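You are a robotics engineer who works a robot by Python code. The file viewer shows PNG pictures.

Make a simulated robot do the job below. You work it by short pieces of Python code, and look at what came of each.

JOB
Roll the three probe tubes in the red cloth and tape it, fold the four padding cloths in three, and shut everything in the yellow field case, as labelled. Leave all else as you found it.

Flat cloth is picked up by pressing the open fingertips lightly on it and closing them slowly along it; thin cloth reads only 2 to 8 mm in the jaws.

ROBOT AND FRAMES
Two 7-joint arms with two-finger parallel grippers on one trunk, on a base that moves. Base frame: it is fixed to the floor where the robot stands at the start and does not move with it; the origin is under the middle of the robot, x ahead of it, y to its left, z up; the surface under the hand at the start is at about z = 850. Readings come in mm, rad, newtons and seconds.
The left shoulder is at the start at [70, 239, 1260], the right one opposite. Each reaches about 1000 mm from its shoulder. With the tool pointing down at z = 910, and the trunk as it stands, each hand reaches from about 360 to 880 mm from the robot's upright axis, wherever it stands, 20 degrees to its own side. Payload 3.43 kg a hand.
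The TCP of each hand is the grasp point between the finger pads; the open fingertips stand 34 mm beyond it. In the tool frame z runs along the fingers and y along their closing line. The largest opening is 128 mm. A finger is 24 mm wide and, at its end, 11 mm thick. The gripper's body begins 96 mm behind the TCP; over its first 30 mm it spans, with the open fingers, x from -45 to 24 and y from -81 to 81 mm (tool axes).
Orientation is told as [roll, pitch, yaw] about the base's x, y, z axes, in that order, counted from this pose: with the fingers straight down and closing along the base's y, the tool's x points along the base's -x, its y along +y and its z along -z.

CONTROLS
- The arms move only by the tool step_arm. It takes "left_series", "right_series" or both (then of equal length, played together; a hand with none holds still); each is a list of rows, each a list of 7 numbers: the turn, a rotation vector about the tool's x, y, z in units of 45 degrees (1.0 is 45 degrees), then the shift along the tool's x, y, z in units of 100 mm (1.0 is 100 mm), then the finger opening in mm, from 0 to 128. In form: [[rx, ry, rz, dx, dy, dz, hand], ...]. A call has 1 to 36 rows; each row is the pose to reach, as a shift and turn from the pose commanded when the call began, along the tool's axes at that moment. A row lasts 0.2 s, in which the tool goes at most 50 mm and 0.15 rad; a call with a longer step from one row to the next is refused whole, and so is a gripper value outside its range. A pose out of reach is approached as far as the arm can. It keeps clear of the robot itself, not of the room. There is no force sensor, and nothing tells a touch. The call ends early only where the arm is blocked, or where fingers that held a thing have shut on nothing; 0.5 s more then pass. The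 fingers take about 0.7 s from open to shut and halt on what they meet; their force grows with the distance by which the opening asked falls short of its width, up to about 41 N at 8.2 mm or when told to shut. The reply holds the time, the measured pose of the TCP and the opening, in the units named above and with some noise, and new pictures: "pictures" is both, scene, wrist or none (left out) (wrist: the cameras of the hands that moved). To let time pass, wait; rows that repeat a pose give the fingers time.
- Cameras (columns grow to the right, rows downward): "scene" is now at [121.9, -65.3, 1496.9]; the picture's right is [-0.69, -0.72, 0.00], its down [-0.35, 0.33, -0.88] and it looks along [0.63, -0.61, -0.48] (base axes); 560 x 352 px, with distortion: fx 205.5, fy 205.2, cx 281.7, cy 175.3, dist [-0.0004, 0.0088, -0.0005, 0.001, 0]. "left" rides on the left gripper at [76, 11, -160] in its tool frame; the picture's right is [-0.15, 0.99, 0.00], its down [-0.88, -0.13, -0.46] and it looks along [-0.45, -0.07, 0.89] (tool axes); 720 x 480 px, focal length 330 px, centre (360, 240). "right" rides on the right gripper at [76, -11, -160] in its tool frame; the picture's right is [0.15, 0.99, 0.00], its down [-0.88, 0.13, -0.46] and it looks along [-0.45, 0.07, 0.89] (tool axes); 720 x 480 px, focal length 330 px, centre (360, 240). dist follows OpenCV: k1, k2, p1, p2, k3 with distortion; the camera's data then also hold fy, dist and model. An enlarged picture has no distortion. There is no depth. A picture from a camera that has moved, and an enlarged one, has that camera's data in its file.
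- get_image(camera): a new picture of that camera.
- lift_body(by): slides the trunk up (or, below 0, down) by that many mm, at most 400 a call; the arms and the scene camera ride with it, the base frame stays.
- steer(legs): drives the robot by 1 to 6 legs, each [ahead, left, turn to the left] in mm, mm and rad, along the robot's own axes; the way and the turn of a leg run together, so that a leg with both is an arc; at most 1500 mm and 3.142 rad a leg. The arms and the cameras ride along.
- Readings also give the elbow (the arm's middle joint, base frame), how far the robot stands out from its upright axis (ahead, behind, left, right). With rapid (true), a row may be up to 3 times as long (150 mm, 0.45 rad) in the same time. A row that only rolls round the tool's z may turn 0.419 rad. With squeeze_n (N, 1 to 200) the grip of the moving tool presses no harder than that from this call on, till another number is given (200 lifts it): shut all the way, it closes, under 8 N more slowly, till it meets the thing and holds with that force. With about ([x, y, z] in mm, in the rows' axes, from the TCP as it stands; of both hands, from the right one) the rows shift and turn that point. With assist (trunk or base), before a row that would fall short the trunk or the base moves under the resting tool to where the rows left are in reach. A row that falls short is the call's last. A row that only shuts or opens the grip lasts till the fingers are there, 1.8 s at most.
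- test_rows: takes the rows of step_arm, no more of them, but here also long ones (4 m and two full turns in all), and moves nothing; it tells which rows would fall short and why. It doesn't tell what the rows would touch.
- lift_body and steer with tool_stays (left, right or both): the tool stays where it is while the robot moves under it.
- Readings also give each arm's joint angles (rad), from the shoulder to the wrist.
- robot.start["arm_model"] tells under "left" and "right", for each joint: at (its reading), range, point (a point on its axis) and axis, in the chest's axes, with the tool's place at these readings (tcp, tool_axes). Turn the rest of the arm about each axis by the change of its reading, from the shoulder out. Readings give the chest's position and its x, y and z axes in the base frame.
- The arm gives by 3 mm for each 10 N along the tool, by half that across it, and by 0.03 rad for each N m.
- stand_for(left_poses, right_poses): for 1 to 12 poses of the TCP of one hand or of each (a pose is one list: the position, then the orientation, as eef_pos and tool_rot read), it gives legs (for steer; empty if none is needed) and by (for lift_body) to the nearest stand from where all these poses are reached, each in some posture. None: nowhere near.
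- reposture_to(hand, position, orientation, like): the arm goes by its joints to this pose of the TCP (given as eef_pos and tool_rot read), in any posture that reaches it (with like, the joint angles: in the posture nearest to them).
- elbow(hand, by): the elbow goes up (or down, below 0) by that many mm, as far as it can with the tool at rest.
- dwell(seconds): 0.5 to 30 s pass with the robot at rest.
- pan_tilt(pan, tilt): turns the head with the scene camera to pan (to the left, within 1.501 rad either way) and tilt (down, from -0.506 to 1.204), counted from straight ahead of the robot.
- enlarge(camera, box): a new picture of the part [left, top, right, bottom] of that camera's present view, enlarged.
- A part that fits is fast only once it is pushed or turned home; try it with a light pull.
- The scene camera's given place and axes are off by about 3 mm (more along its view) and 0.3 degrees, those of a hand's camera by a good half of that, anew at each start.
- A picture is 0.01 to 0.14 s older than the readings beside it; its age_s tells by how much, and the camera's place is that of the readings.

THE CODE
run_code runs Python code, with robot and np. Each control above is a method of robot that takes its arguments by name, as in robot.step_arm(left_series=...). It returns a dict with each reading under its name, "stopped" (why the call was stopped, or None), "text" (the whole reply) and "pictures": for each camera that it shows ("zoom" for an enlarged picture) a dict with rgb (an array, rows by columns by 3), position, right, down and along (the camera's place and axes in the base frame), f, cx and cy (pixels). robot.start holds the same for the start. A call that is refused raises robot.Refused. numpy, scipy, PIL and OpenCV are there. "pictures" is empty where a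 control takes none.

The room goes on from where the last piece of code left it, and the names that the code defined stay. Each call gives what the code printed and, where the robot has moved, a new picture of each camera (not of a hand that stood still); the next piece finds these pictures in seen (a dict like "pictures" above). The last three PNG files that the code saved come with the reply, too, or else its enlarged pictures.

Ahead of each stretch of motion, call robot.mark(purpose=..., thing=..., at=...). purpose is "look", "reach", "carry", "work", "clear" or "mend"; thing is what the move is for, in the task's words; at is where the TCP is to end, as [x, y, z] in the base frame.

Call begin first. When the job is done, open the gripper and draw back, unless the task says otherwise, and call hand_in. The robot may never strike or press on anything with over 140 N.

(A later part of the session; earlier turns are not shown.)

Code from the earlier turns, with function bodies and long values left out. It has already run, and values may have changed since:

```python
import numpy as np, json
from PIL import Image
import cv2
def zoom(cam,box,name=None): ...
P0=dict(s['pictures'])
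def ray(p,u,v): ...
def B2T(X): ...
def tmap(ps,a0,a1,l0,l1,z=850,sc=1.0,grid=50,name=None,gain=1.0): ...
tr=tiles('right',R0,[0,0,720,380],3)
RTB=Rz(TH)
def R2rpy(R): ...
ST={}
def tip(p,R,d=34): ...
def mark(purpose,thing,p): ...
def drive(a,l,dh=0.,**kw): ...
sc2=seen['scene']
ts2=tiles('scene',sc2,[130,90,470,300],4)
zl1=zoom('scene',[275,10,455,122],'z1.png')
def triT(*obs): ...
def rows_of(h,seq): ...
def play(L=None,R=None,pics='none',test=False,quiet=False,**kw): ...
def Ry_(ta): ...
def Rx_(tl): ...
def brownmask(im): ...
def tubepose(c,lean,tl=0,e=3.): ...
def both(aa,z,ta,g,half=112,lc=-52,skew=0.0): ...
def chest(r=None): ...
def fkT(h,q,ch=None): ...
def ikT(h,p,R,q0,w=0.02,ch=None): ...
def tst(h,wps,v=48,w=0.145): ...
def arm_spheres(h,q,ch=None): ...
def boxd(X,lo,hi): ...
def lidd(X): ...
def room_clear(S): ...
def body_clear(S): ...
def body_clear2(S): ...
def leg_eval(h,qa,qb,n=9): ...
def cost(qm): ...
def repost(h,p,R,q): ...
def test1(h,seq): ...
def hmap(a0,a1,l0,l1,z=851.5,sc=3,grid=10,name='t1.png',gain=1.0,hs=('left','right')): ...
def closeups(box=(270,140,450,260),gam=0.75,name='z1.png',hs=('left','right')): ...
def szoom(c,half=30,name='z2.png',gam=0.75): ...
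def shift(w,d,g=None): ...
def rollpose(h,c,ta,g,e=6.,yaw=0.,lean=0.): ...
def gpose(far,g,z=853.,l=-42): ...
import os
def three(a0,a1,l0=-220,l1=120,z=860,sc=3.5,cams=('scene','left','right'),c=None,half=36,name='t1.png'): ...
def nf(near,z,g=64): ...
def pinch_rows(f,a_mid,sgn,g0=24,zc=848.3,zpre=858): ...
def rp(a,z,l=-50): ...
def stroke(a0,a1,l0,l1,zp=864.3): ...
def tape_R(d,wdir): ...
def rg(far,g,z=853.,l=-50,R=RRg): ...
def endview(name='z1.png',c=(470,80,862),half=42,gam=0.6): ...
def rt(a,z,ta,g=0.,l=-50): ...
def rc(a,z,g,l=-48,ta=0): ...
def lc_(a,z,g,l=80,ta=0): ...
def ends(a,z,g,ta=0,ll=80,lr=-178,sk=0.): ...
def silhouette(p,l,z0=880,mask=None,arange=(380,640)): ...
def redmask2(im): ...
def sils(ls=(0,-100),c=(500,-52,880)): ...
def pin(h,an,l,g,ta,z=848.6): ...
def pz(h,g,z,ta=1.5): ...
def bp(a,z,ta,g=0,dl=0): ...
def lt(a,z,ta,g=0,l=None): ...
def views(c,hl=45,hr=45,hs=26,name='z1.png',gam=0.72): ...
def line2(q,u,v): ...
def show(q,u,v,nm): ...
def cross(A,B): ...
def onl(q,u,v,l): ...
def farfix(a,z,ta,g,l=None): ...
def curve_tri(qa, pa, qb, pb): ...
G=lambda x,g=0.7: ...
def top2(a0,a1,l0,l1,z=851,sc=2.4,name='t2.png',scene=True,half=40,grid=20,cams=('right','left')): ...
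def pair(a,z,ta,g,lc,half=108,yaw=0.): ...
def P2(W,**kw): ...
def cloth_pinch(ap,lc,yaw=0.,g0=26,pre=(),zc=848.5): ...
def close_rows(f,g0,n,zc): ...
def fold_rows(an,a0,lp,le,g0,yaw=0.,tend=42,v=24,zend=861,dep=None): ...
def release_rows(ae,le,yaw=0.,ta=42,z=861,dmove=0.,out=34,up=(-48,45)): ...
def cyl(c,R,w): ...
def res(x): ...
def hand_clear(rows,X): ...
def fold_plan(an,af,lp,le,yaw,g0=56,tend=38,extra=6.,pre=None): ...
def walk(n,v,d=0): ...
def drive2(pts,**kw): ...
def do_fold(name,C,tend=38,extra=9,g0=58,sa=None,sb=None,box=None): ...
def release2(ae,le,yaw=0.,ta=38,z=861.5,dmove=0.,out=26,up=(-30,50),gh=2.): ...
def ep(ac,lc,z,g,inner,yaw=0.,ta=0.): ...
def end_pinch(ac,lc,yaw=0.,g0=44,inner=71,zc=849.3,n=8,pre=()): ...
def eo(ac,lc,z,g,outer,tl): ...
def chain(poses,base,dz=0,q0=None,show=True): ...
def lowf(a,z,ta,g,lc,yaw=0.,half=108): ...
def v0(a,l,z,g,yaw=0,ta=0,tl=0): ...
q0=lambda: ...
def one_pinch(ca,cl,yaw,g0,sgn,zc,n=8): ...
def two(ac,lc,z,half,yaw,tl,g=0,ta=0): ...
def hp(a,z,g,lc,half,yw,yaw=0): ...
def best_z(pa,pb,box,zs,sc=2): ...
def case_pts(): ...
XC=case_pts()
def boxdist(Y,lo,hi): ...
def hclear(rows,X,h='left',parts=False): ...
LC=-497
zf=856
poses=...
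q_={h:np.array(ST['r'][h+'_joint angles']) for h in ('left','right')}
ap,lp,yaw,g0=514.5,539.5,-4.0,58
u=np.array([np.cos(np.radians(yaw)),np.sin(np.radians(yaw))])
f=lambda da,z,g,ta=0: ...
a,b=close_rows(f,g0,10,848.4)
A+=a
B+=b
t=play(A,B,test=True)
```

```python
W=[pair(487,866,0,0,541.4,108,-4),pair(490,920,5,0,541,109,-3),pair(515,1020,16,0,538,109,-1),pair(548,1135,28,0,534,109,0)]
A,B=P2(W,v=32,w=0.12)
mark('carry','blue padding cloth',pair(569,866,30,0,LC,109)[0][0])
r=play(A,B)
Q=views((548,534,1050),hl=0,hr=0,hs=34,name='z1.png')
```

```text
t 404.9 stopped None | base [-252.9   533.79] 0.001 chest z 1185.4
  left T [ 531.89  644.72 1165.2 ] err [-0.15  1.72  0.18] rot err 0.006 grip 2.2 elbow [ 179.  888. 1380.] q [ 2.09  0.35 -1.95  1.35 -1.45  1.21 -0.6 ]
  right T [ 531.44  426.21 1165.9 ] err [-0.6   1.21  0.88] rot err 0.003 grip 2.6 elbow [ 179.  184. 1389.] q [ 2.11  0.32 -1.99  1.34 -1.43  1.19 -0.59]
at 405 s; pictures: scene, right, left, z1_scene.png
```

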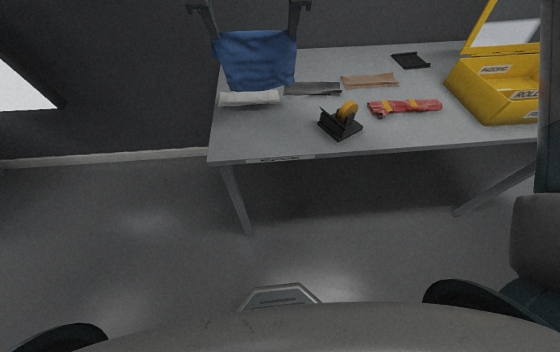

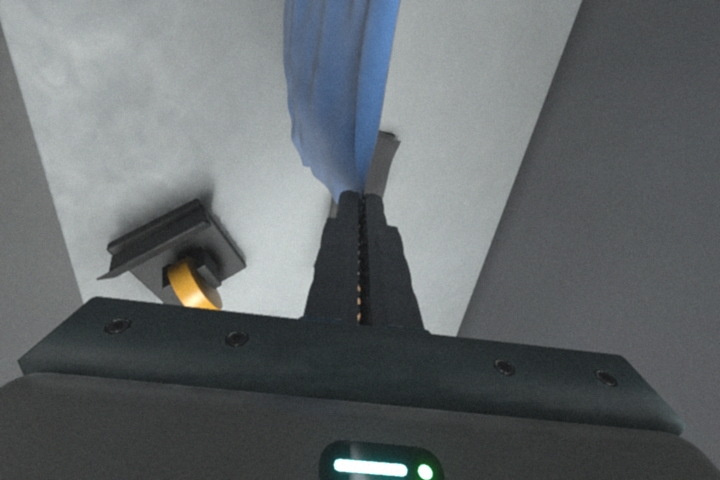

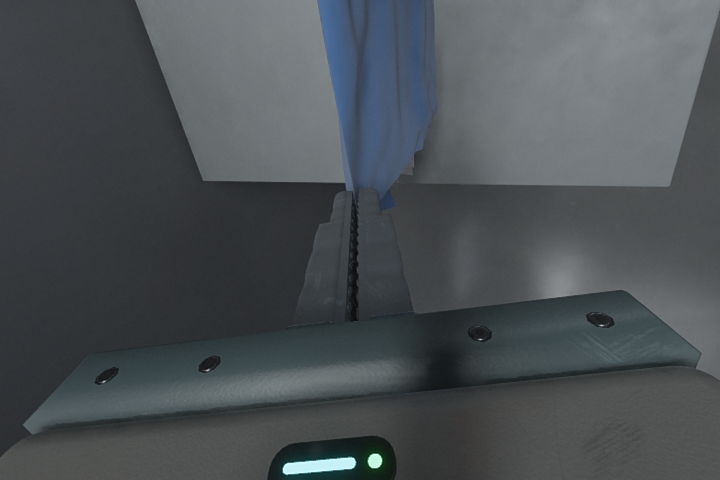

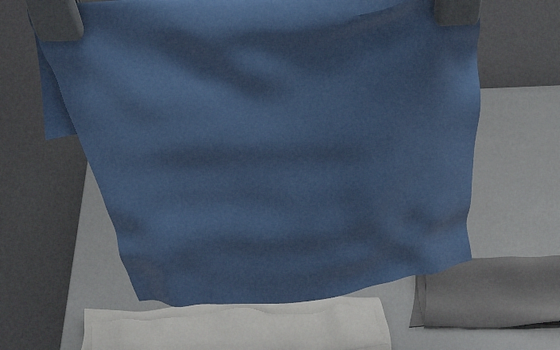

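```python
def hitA(p,u,v,a0):
    o,d=ray(p,u,v); o=B2T(o); d=RTB.T@d; return (o+d*(a0-o[0])/d[0]).round(0)
for uv in ((140,301),(300,303),(473,258),(47,137)): print([hitA(Q['scene'],*uv,a0) for a0 in (545,565)])
low=min(hitA(Q['scene'],*uv,565)[2] for uv in ((140,301),(300,303),(473,258)))
print(low)
```

```text
[array([545., 636., 972.]), array([565., 639., 960.])]
[array([545., 529., 964.]), array([565., 529., 952.])]
[array([545., 410., 990.]), array([565., 407., 978.])]
[array([ 545.,  669., 1080.]), array([ 565.,  673., 1071.])]
952.0
at 405 s; pictures: none, as the robot has not moved
```

```python
A,B=P2([pair(532,1163,30,0,534,109)],v=20)
r=play(A,B,quiet=True)
r=drive(-205,-497)
Q=views((590,-497,950),hl=0,hr=0,hs=60,name='z1.png')
```

```text
t 413.6 stopped None | base [-204.8  -499.07] 0.005 chest z 1185.4
  left T [ 561.21 -386.11 1193.  ] err [0. 0. 0.] rot err 0.0 grip 2.2 elbow [ 213. -132. 1397.] q [ 2.14  0.38 -1.94  1.42 -1.47  1.22 -0.56]
  right T [ 560.62 -604.87 1193.4 ] err [0. 0. 0.] rot err 0.0 grip 2.6 elbow [ 211. -857. 1406.] q [ 2.16  0.35 -1.98  1.41 -1.44  1.21 -0.55]
at 414 s; pictures: scene, right, left, z1_scene.png
```

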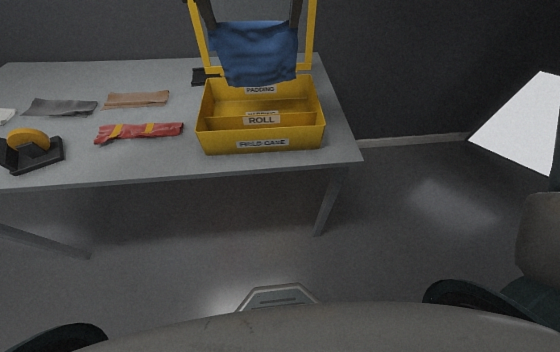

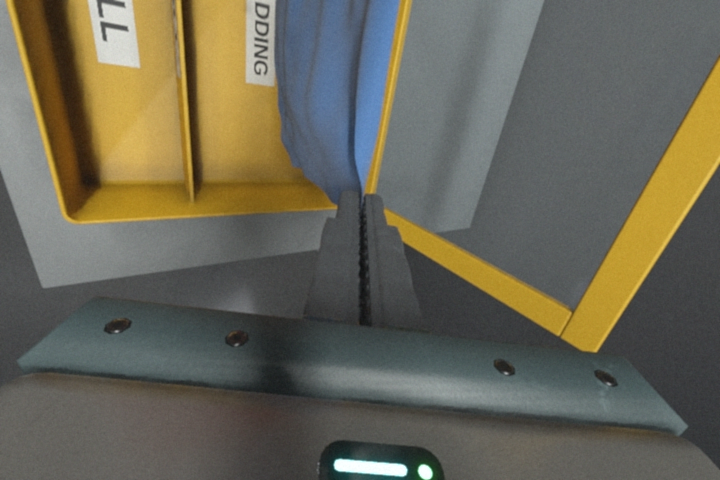

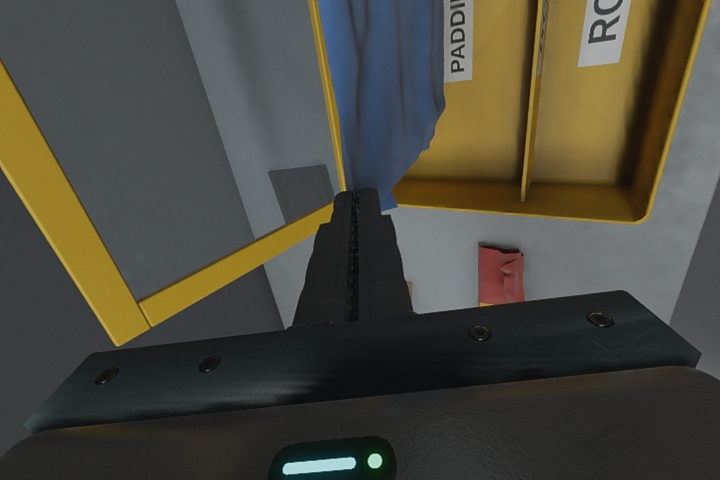

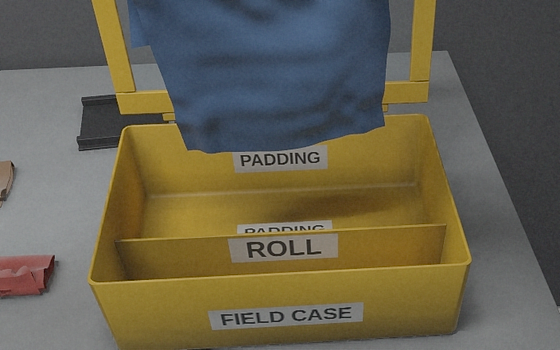

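```python
Pl=robot.get_image(camera='left')['pictures']['left']; Pr=robot.get_image(camera='right')['pictures']['right']
zl=zoom('left',[380.,0.,720.,240.]); zr=zoom('right',[0.,0.,360.,240.])
Image.fromarray(G(zl['rgb'],0.8)).save('zl.png'); Image.fromarray(G(zr['rgb'],0.8)).save('zr.png')
tmap([Pr,Pl,zr,zl],370,730,-730,-270,z=855,sc=2,grid=20,name='c1.png',gain=1.2)
```

```text
at 414 s; pictures: zl.png, zr.png, c1.png
```

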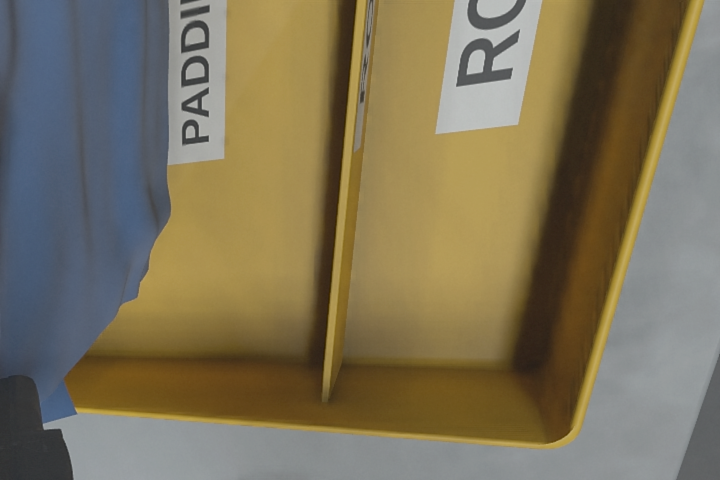

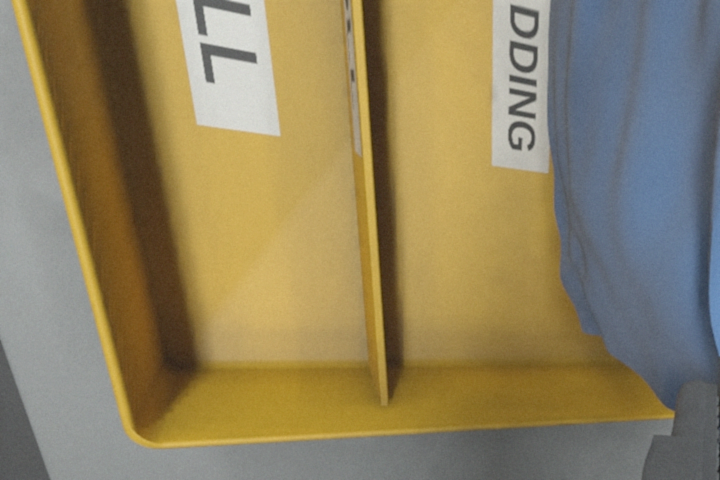

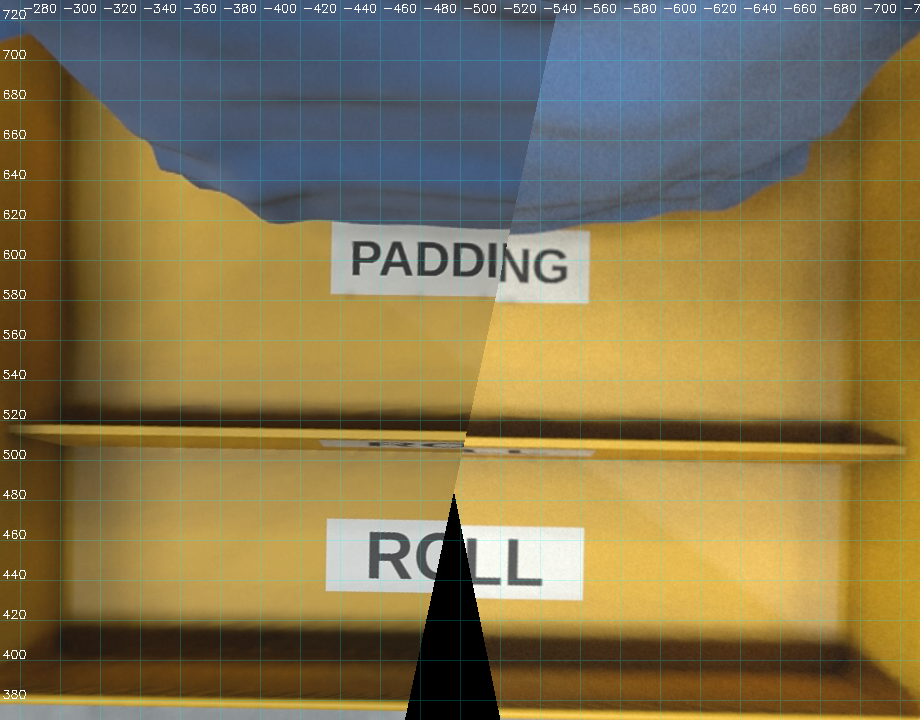

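```python
cy=-1.0
W=[pair(552,1090,29,0,LC,109,cy),pair(543,1030,28,0,LC,109,cy),pair(570,1002,26,0,LC,109,cy),pair(615,962,22,0,LC,109,cy),pair(655,927,19,0,LC,109,cy)]
A,B=P2(W,v=26,w=0.12)
print(hclear(A,XC,parts=True),hclear(B,XC,parts=True))
t=play(A,B,test=True)
def casemap(name='c1.png',z=857,a0=490,a1=710,l0=-670,l1=-330,sc=2.8,hs=30):
    Pl=robot.get_image(camera='left')['pictures']['left']; Pr=robot.get_image(camera='right')['pictures']['right']
    ims=[]
    for p in (Pl,Pr):
        tmap([p],a0,a1,l0,l1,z=z,sc=sc,grid=20,name='_t.png',gain=1.3); ims.append(np.array(Image.open('_t.png')))
    os.remove('_t.png'); w=ims[0].shape[1]//2
    Image.fromarray(np.hstack([ims[0][:,:w],ims[1][:,w:]])).save(name)
    return views((600,LC,885),hl=0,hr=0,hs=hs,name='z1.png')
if 'every row' in t['text']:
    mark('work','blue padding cloth',A[-1][0]); r=play(A,B); Q=casemap()
```

```text
{'finger': 20.8, 'housing': 29.8, 'wrist': 75.9, 'cam': 84.7} {'finger': 24.6, 'housing': 33.9, 'wrist': 79.7, 'cam': 86.2}
13 rows: every row is in reach
t 417.3 stopped None | base [-204.8  -499.07] 0.005 chest z 1185.8
  left T [ 645.57 -388.76  959.6 ] err [-0.26 -0.94  0.45] rot err 0.004 grip 2.2 elbow [ 285. -203. 1243.] q [ 1.73  0.21 -1.97  0.95 -1.45  1.11 -0.83]
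  right T [ 641.98 -606.82  959.  ] err [-0.05 -1.03 -0.15] rot err 0.003 grip 2.6 elbow [ 283. -793. 1249.] q [ 1.75  0.19 -2.02  0.97 -1.43  1.09 -0.78]
at 417 s; pictures: scene, right, left, c1.png, z1_scene.png
```

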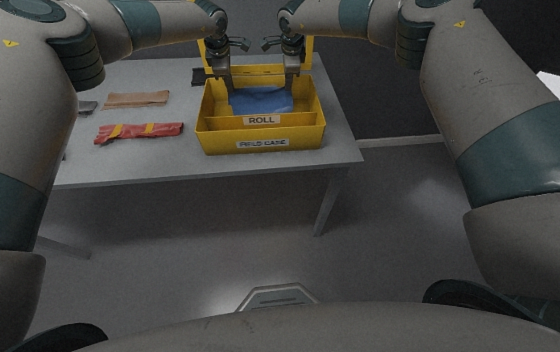

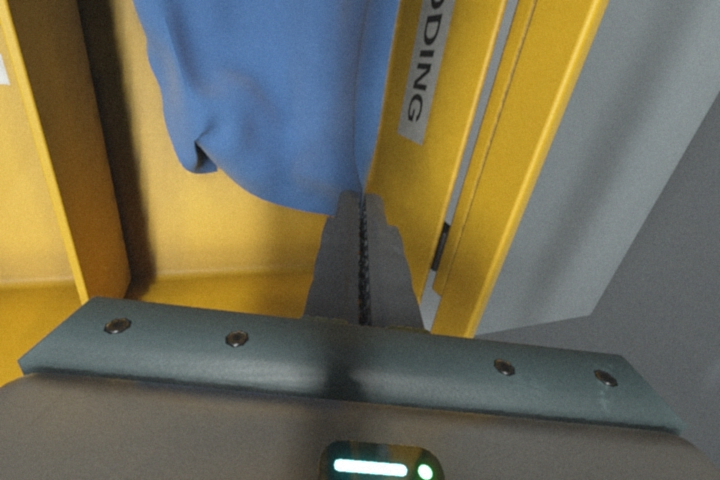

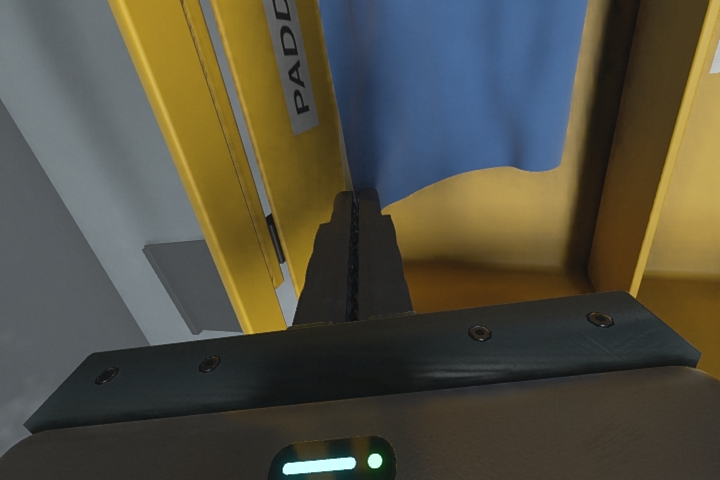

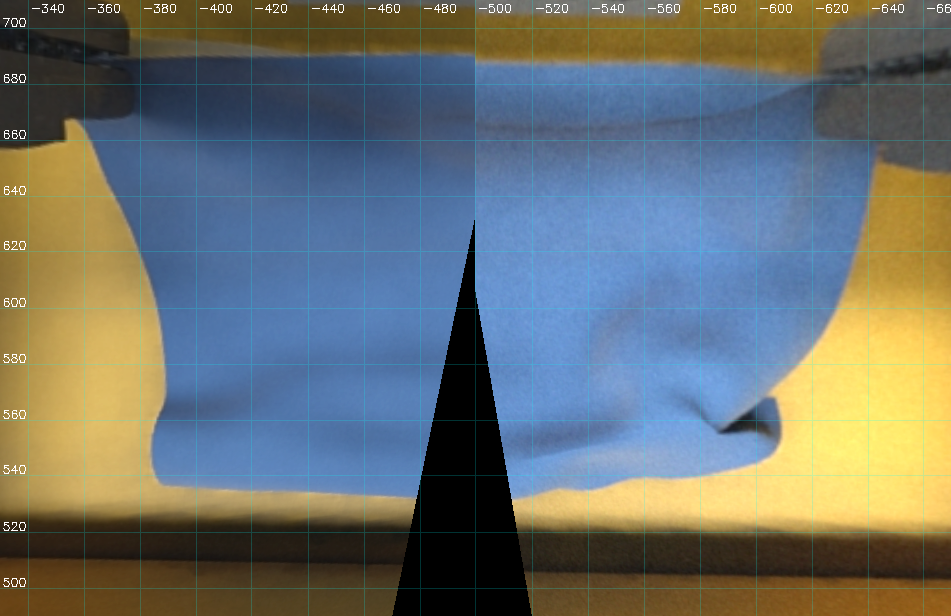

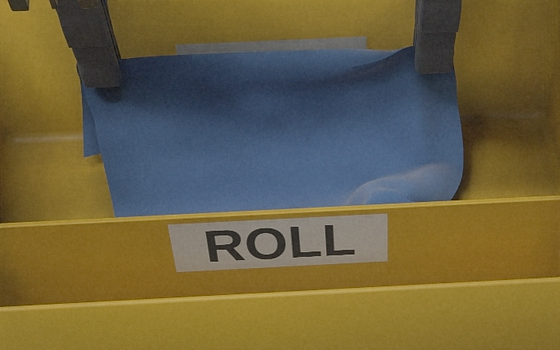

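```python
Q=views((560,-585,860),hl=0,hr=55,hs=0,name='z1.png')
Q2=views((555,-400,860),hl=55,hr=0,hs=0,name='z2.png')
```

```text
at 417 s; pictures: z1_right.png, z2_left.png
```

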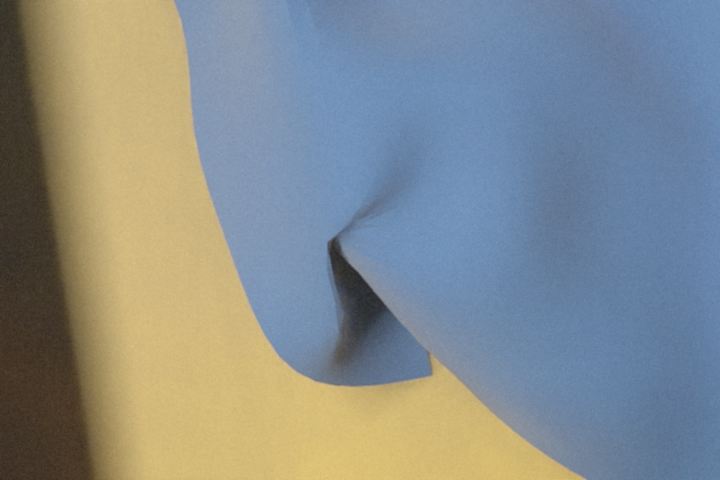

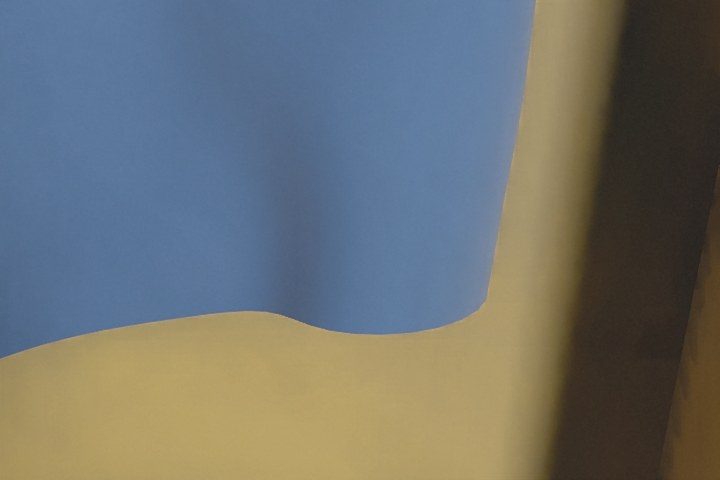

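```python
W=[pair(640,965,21,0,LC,109,cy),pair(622,1000,23,0,LC,109,cy)]
A,B=P2(W,v=22,w=0.12)
mark('work','blue padding cloth',A[-1][0]); r=play(A,B); Q=casemap()
Q=views((580,-595,865),hl=0,hr=55,hs=0,name='z2.png')
```

```text
t 419.2 stopped None | base [-204.8  -499.07] 0.005 chest z 1186.1
  left T [ 610.46 -388.9  1031.5 ] err [-0.15 -1.11  0.2 ] rot err 0.004 grip 2.2 elbow [ 264. -161. 1301.] q [ 1.88  0.3  -1.97  1.23 -1.51  1.12 -0.65]
  right T [ 606.97 -606.93 1031.3 ] err [ 0.15 -1.18  0.  ] rot err 0.003 grip 2.6 elbow [ 262. -830. 1313.] q [ 1.91  0.28 -2.04  1.24 -1.47  1.09 -0.61]
at 419 s; pictures: scene, right, left, c1.png, z1_scene.png, z2_right.png
```

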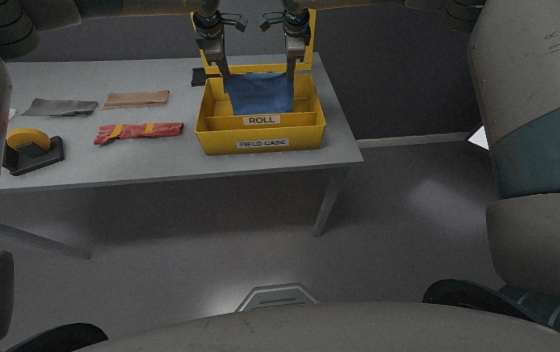

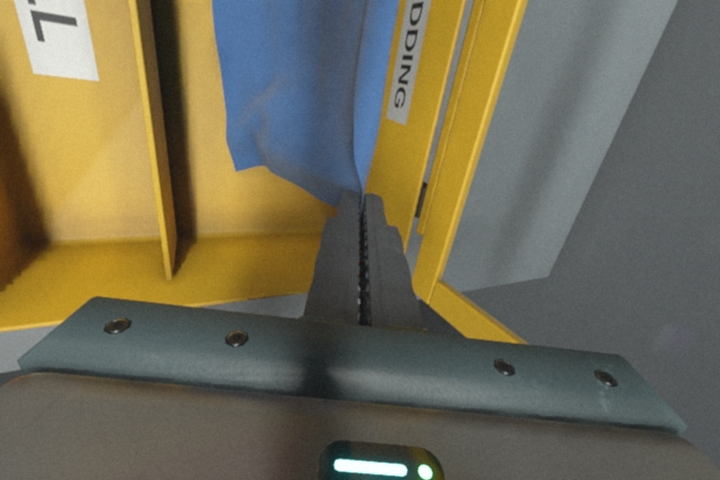

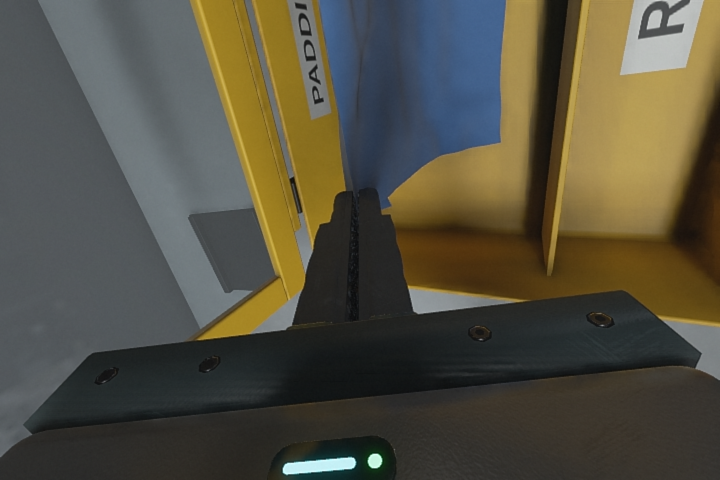

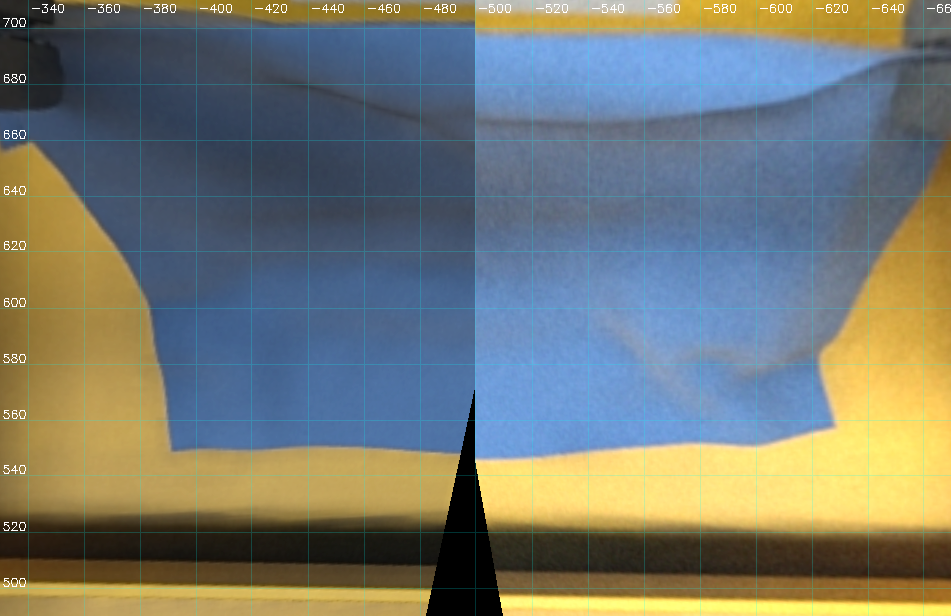

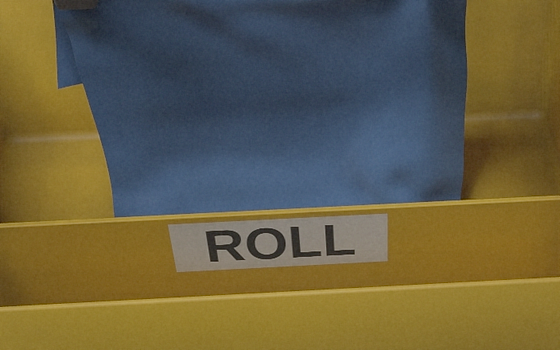

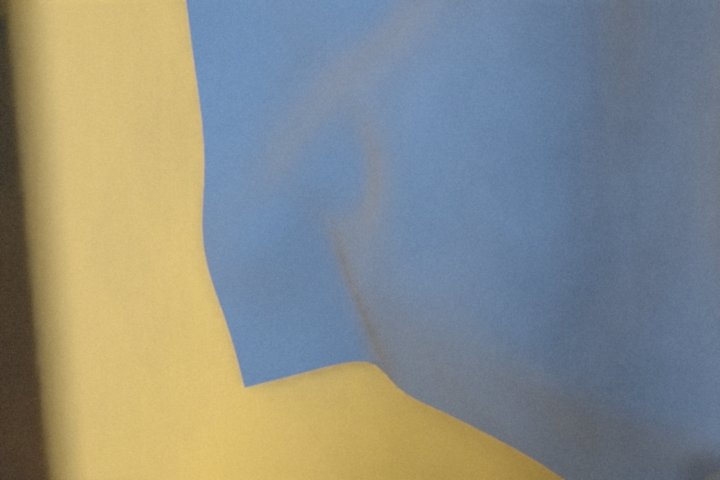

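```python
zf=855
W=[pair(640,990,22,0,LC,109,cy),pair(655,955,20,0,LC-2,109,cy),pair(652,927,20,0,LC-4,109,cy),pair(630,zf+62,22,0,LC-6,109,cy),pair(596,zf+50,26,0,LC-8,109,cy),pair(572,zf+31,29,0,LC-8,109,cy),pair(566,zf+11,30,0,LC-8,109,cy)]
A,B=P2(W,v=20,w=0.12)
print(hclear(A,XC,parts=True),hclear(B,XC,parts=True))
mark('work','blue padding cloth',A[-1][0]); r=play(A,B); Q=casemap(z=860)
```

```text
{'finger': 14.4, 'housing': 32.1, 'wrist': 53.5, 'cam': 63.9} {'finger': 11.0, 'housing': 28.4, 'wrist': 51.3, 'cam': 62.7}
t 422.4 stopped None | base [-204.8  -499.07] 0.005 chest z 1185.7
  left T [ 550.17 -397.37  897.1 ] err [-0.73 -1.65  1.66] rot err 0.003 grip 2.2 elbow [ 268. -139. 1257.] q [ 1.79  0.35 -2.15  1.59 -1.96  0.92 -0.13]
  right T [ 547.07 -614.25  895.9 ] err [-0.03 -0.56  0.46] rot err 0.003 grip 2.6 elbow [ 265. -868. 1257.] q [ 1.79  0.37 -2.15  1.61 -1.97  0.94 -0.09]
at 422 s; pictures: scene, right, left, c1.png, z1_scene.png
```

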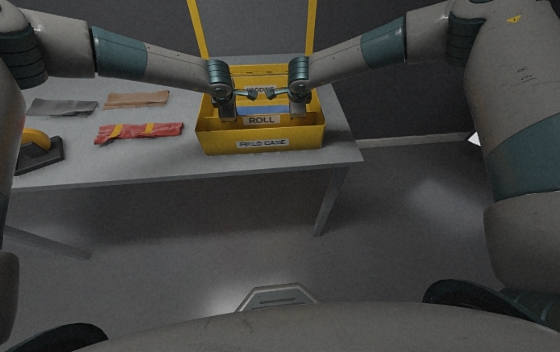

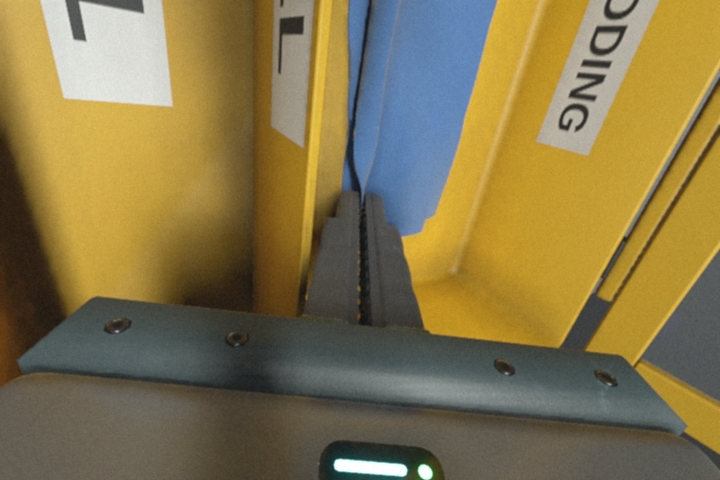

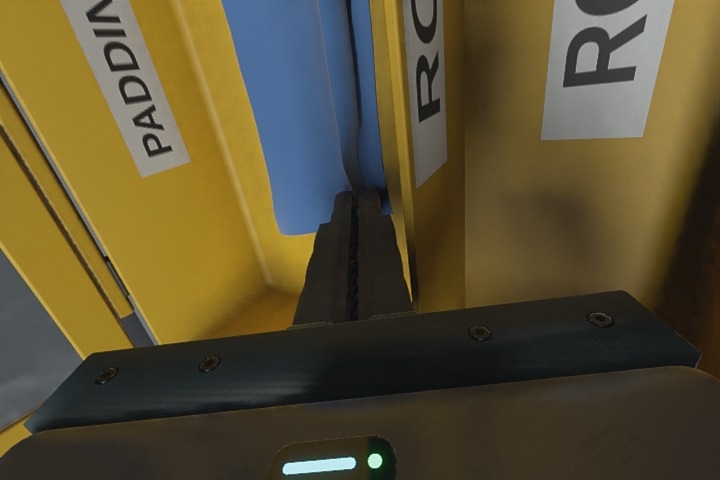

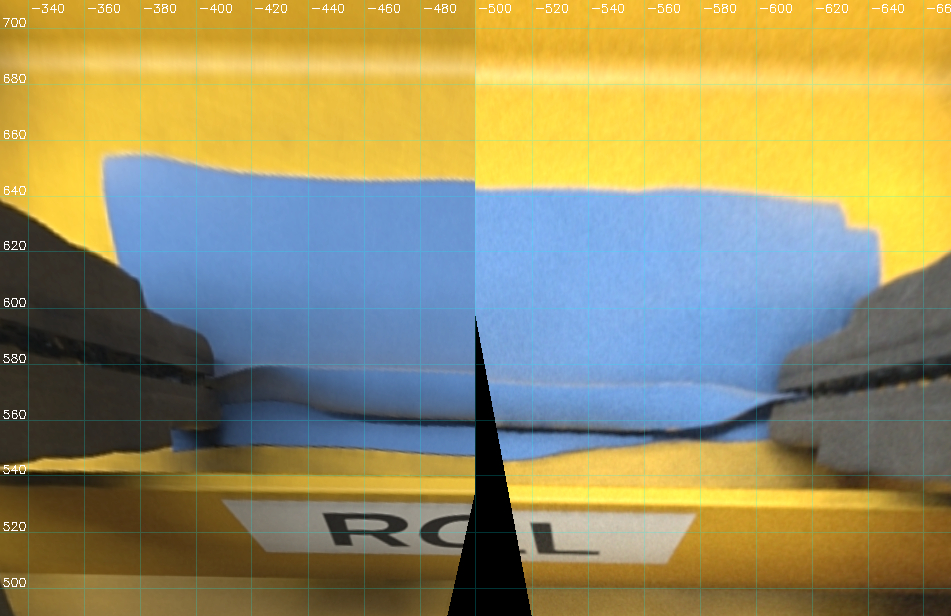

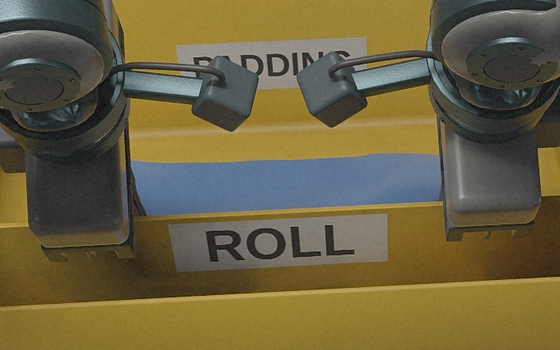

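```python
def rel_case(ae,z,le,yaw,ta=30,gh=2.,half=109,back=1.0,top=(520,1005)):
    t=np.radians(ta)
    def w(da,dz,g,ta_=ta):
        e=max(g-gh,0)/2; return pair(ae+da+e*np.cos(t),z+dz+e*np.sin(t),ta_,g,le,half,yaw)
    rows=[w(0,0,gh+6),w(0,0,gh+13)]
    A=[x[0] for x in rows]; B=[x[1] for x in rows]
    a,b=P2([w(-8*back,4,gh+15),w(-18*back,20,gh+16),w(-30*back,50,gh+20,ta-3)],v=14,sl=A[-1],sr=B[-1])
    return A+a,B+b
A,B=rel_case(566,zf+11,LC-8,cy)
a,b=P2([pair(535,960,18,28,LC-6,115,cy),pair(535,1010,6,32,LC-2,125,0)],v=36,sl=A[-1],sr=B[-1])
print(hclear(A+a,XC,parts=True),hclear(B+b,XC,parts=True))
w=ends(535,900,32); w2=pair(535,900,0,32,-49,129); print(w[0][0],w2[0][0],np.abs(w[0][1]-w2[0][1]).max(),np.abs(w[1][1]-w2[1][1]).max())
mark('clear','blue padding cloth',a[-1][0]); r=play(A+a,B+b); Q=casemap(z=860)
```

```text
{'finger': 7.3, 'housing': 33.8, 'wrist': 56.2, 'cam': 66.8} {'finger': 3.9, 'housing': 30.2, 'wrist': 54.0, 'cam': 65.6}
[535.  80. 934.] [535.  80. 934.] 0.0 0.0
t 426.1 stopped None | base [-204.8  -499.07] 0.005 chest z 1184.8
  left T [ 532.45 -374.25 1043.6 ] err [ 1.   -0.25 -0.21] rot err 0.004 grip 31.7 elbow [ 254. -146. 1320.] q [ 1.93  0.34 -1.97  1.28 -1.25  1.35 -0.72]
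  right T [ 531.92 -624.19 1043.  ] err [ 0.47 -0.19 -0.81] rot err 0.004 grip 31.0 elbow [ 254. -855. 1315.] q [ 1.92  0.34 -1.95  1.27 -1.26  1.36 -0.72]
at 426 s; pictures: scene, right, left, c1.png, z1_scene.png
```

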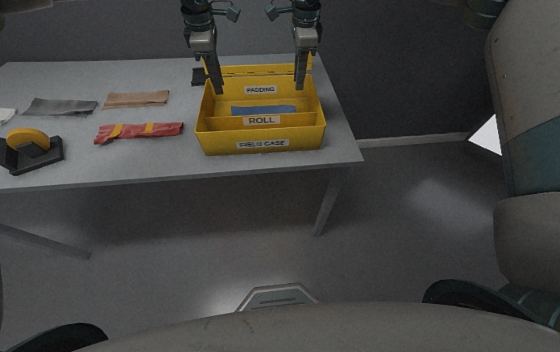

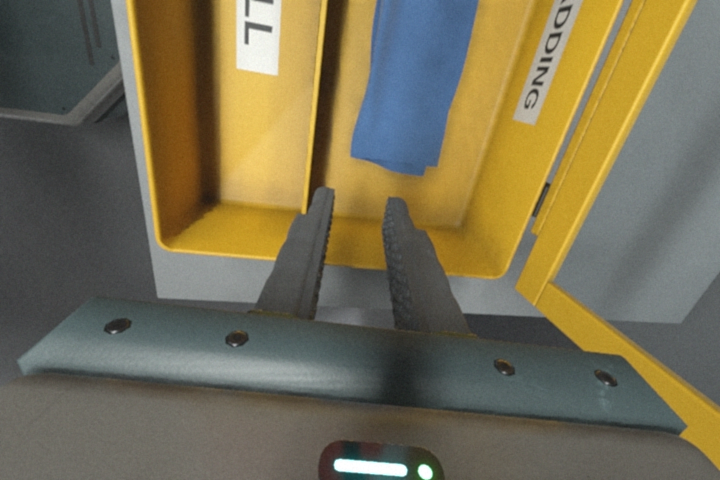

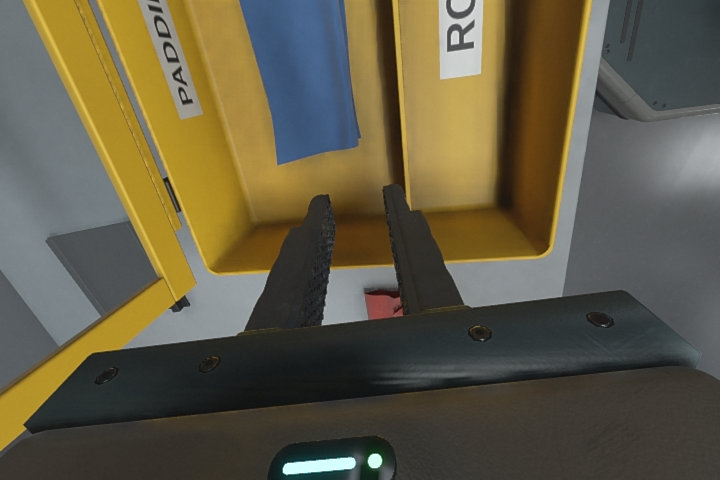

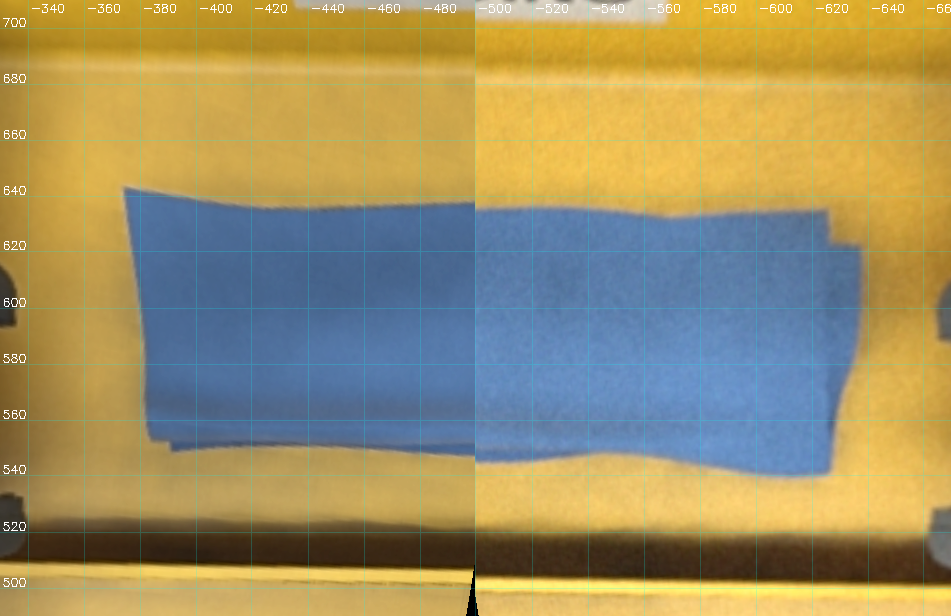

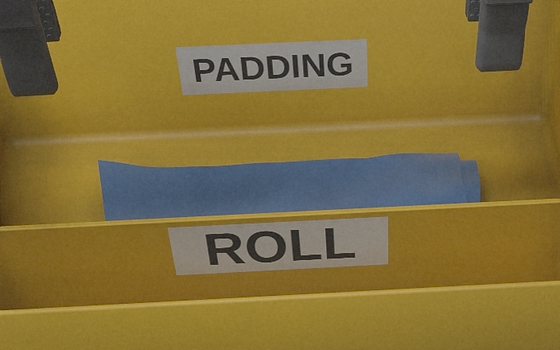

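```python
mark('reach','red roll',(535,80,884))
r=drive(-205,-49)
top2(440,640,-230,140,sc=2.0,half=40,z=860)
Q=views((535,-49,865),hl=0,hr=0,hs=36,name='z1.png')
```

```text
t 429.3 stopped None | base [-207.21  -50.82] 0.001 chest z 1184.8
  left T [ 534.33   78.66 1043.5 ] err [0. 0. 0.] rot err 0.0 grip 31.7 elbow [ 256.  307. 1320.] q [ 1.93  0.34 -1.97  1.28 -1.25  1.35 -0.72]
  right T [ 533.9  -171.26 1043.3 ] err [0. 0. 0.] rot err 0.0 grip 31.0 elbow [ 257. -403. 1315.] q [ 1.92  0.34 -1.95  1.27 -1.26  1.36 -0.72]
at 429 s; pictures: scene, right, left, t2.png, z1_scene.png
```

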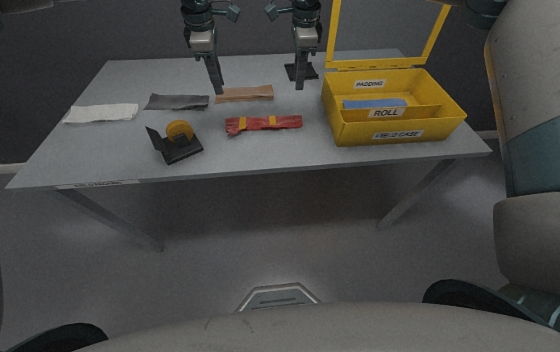

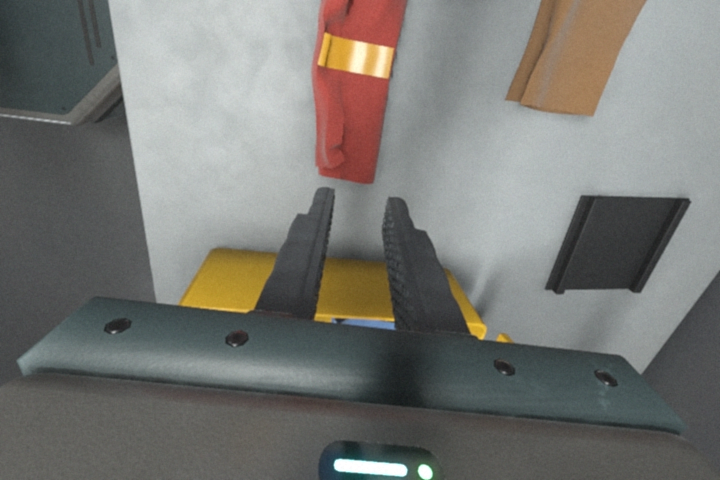

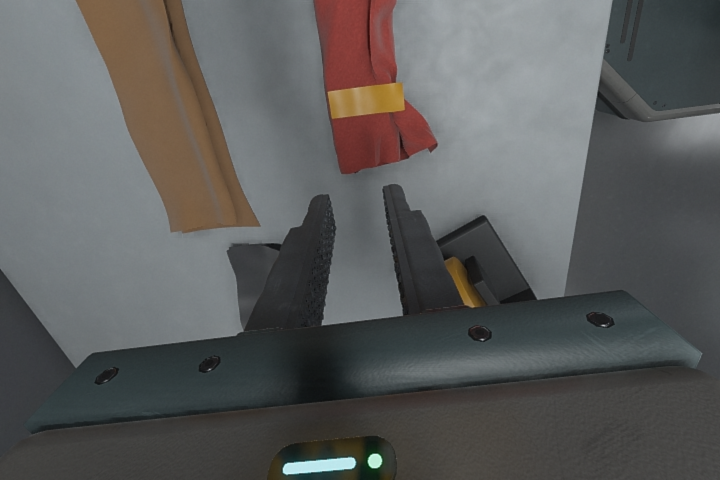

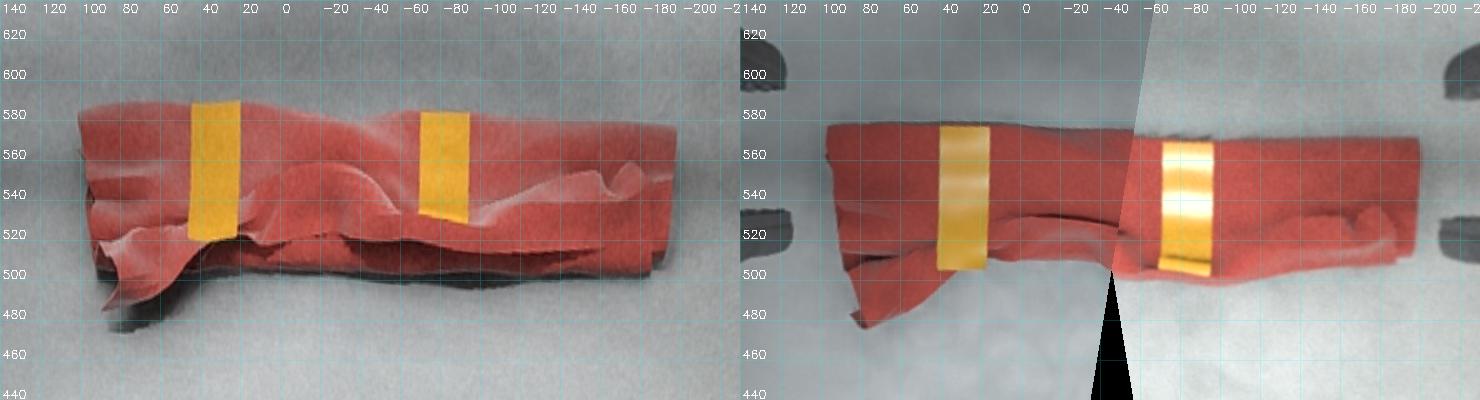

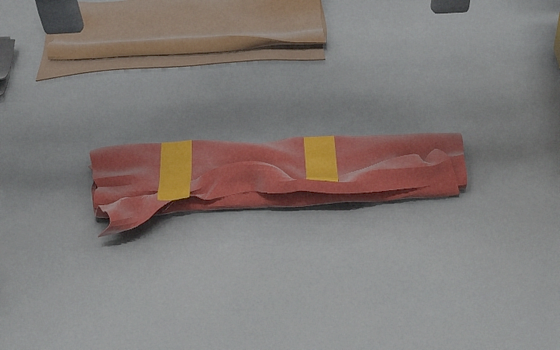

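```python
Q=views((535,70,860),hl=50,hr=0,hs=0,name='z1.png')
Q=views((535,-165,860),hl=0,hr=50,hs=0,name='z2.png')
```

```text
at 429 s; pictures: z1_left.png, z2_right.png
```

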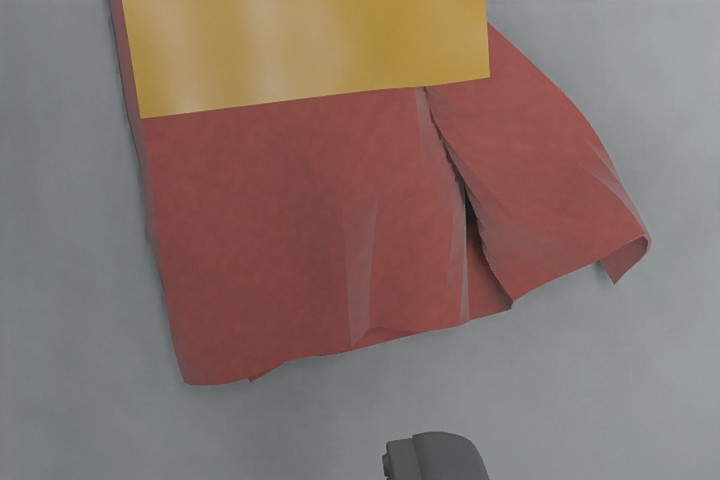

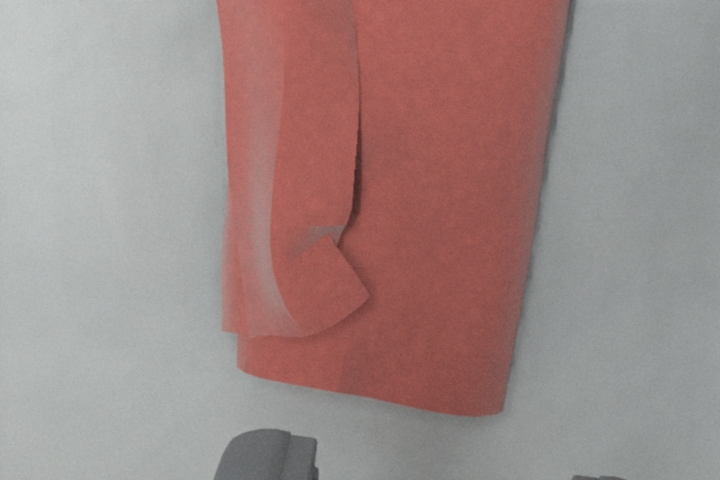

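```python
f=lambda a,z,g: ends(a,z,g,0,80,-180,sk=2.)
A,B=P2([f(541,930,34),f(541,872,34),f(541,851,34)],v=30)
for g in list(np.linspace(34,0,8))[1:]+[0]:
    w=f(541,849.6,g); A.append(w[0]); B.append(w[1])
t=play(A,B,test=True)
if 'every row' in t['text']:
    mark('reach','red roll',A[-1][0]); r=play(A,B)
    Q=views((535,-49,865),hl=0,hr=0,hs=36,name='z1.png')
```

```text
14 rows: every row is in reach
t 438.5 stopped None | base [-207.18  -50.91] -0.001 chest z 1184.8
  left T [543.64  78.82 886.6 ] err [ 0.64 -1.18  3.  ] rot err 0.005 grip 5.8 elbow [ 283.  279. 1220.] q [ 1.69  0.27 -2.02  1.11 -1.27  1.25 -0.81]
  right T [ 538.88 -180.34  886.5 ] err [-0.12 -0.34  2.9 ] rot err 0.006 grip 2.2 elbow [ 281. -385. 1220.] q [ 1.69  0.29 -2.    1.14 -1.29  1.26 -0.8 ]
at 439 s; pictures: scene, right, left, z1_scene.png
```

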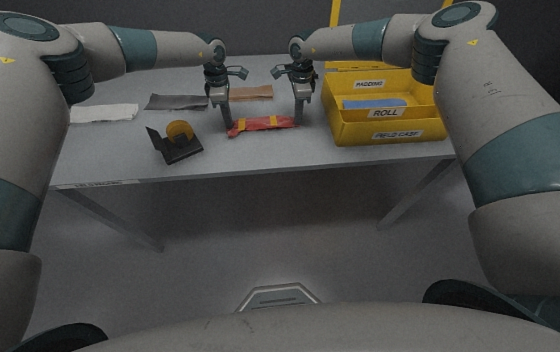

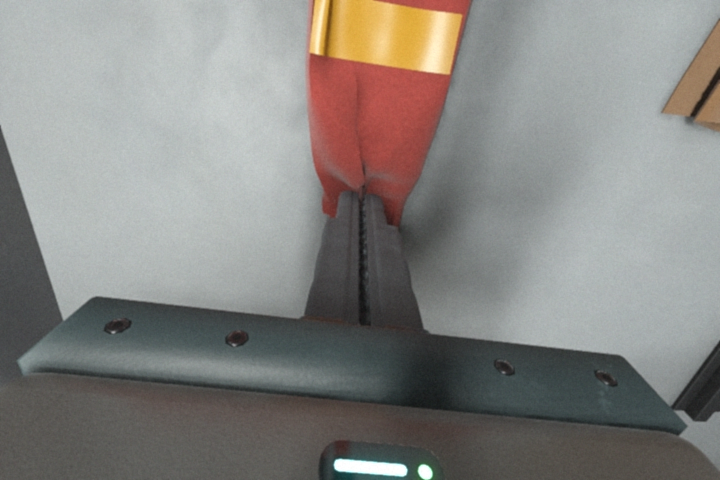

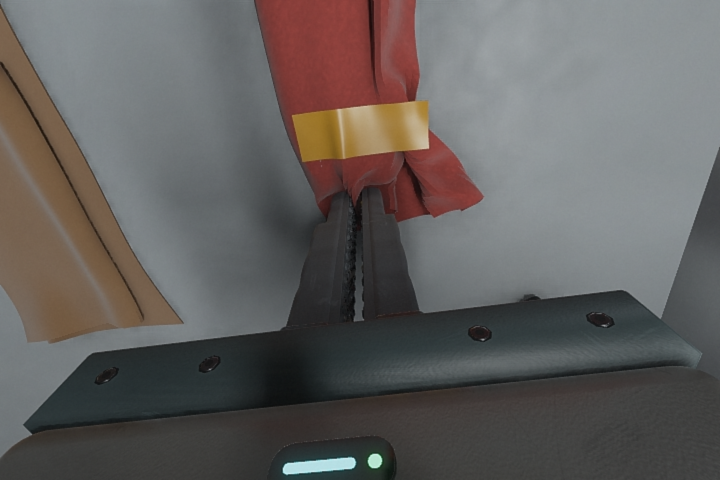

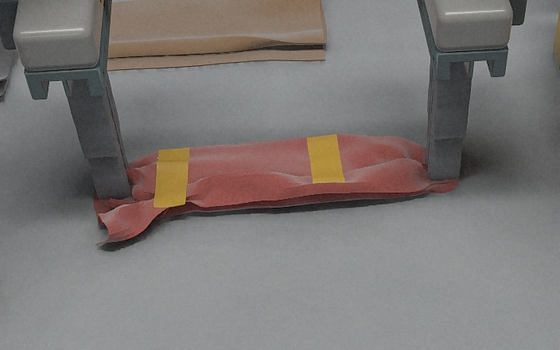

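```python
f=lambda a,z,g,ll=80,lr=-180: ends(a,z,g,0,ll,lr,sk=2.)
A,B=P2([f(541,866,0),f(538,900,0)],v=12)
mark('carry','red roll',(455,-367,895)); r=play(A,B)
Q=views((535,-49,885),hl=0,hr=0,hs=36,name='z1.png')
Q=views((538,-165,890),hl=0,hr=70,hs=0,name='z2.png')
```

```text
t 440.3 stopped None | base [-207.18  -50.91] -0.001 chest z 1184.8
  left T [540.4   79.25 934.1 ] err [ 0.4  -0.75  0.1 ] rot err 0.006 grip 1.9 elbow [ 278.  287. 1249.] q [ 1.76  0.29 -1.99  1.15 -1.25  1.32 -0.8 ]
  right T [ 536.12 -180.5   933.6 ] err [ 0.12 -0.5  -0.4 ] rot err 0.006 grip 2.2 elbow [ 276. -391. 1248.] q [ 1.75  0.31 -1.98  1.18 -1.27  1.32 -0.79]
at 440 s; pictures: scene, right, left, z1_scene.png, z2_right.png
```

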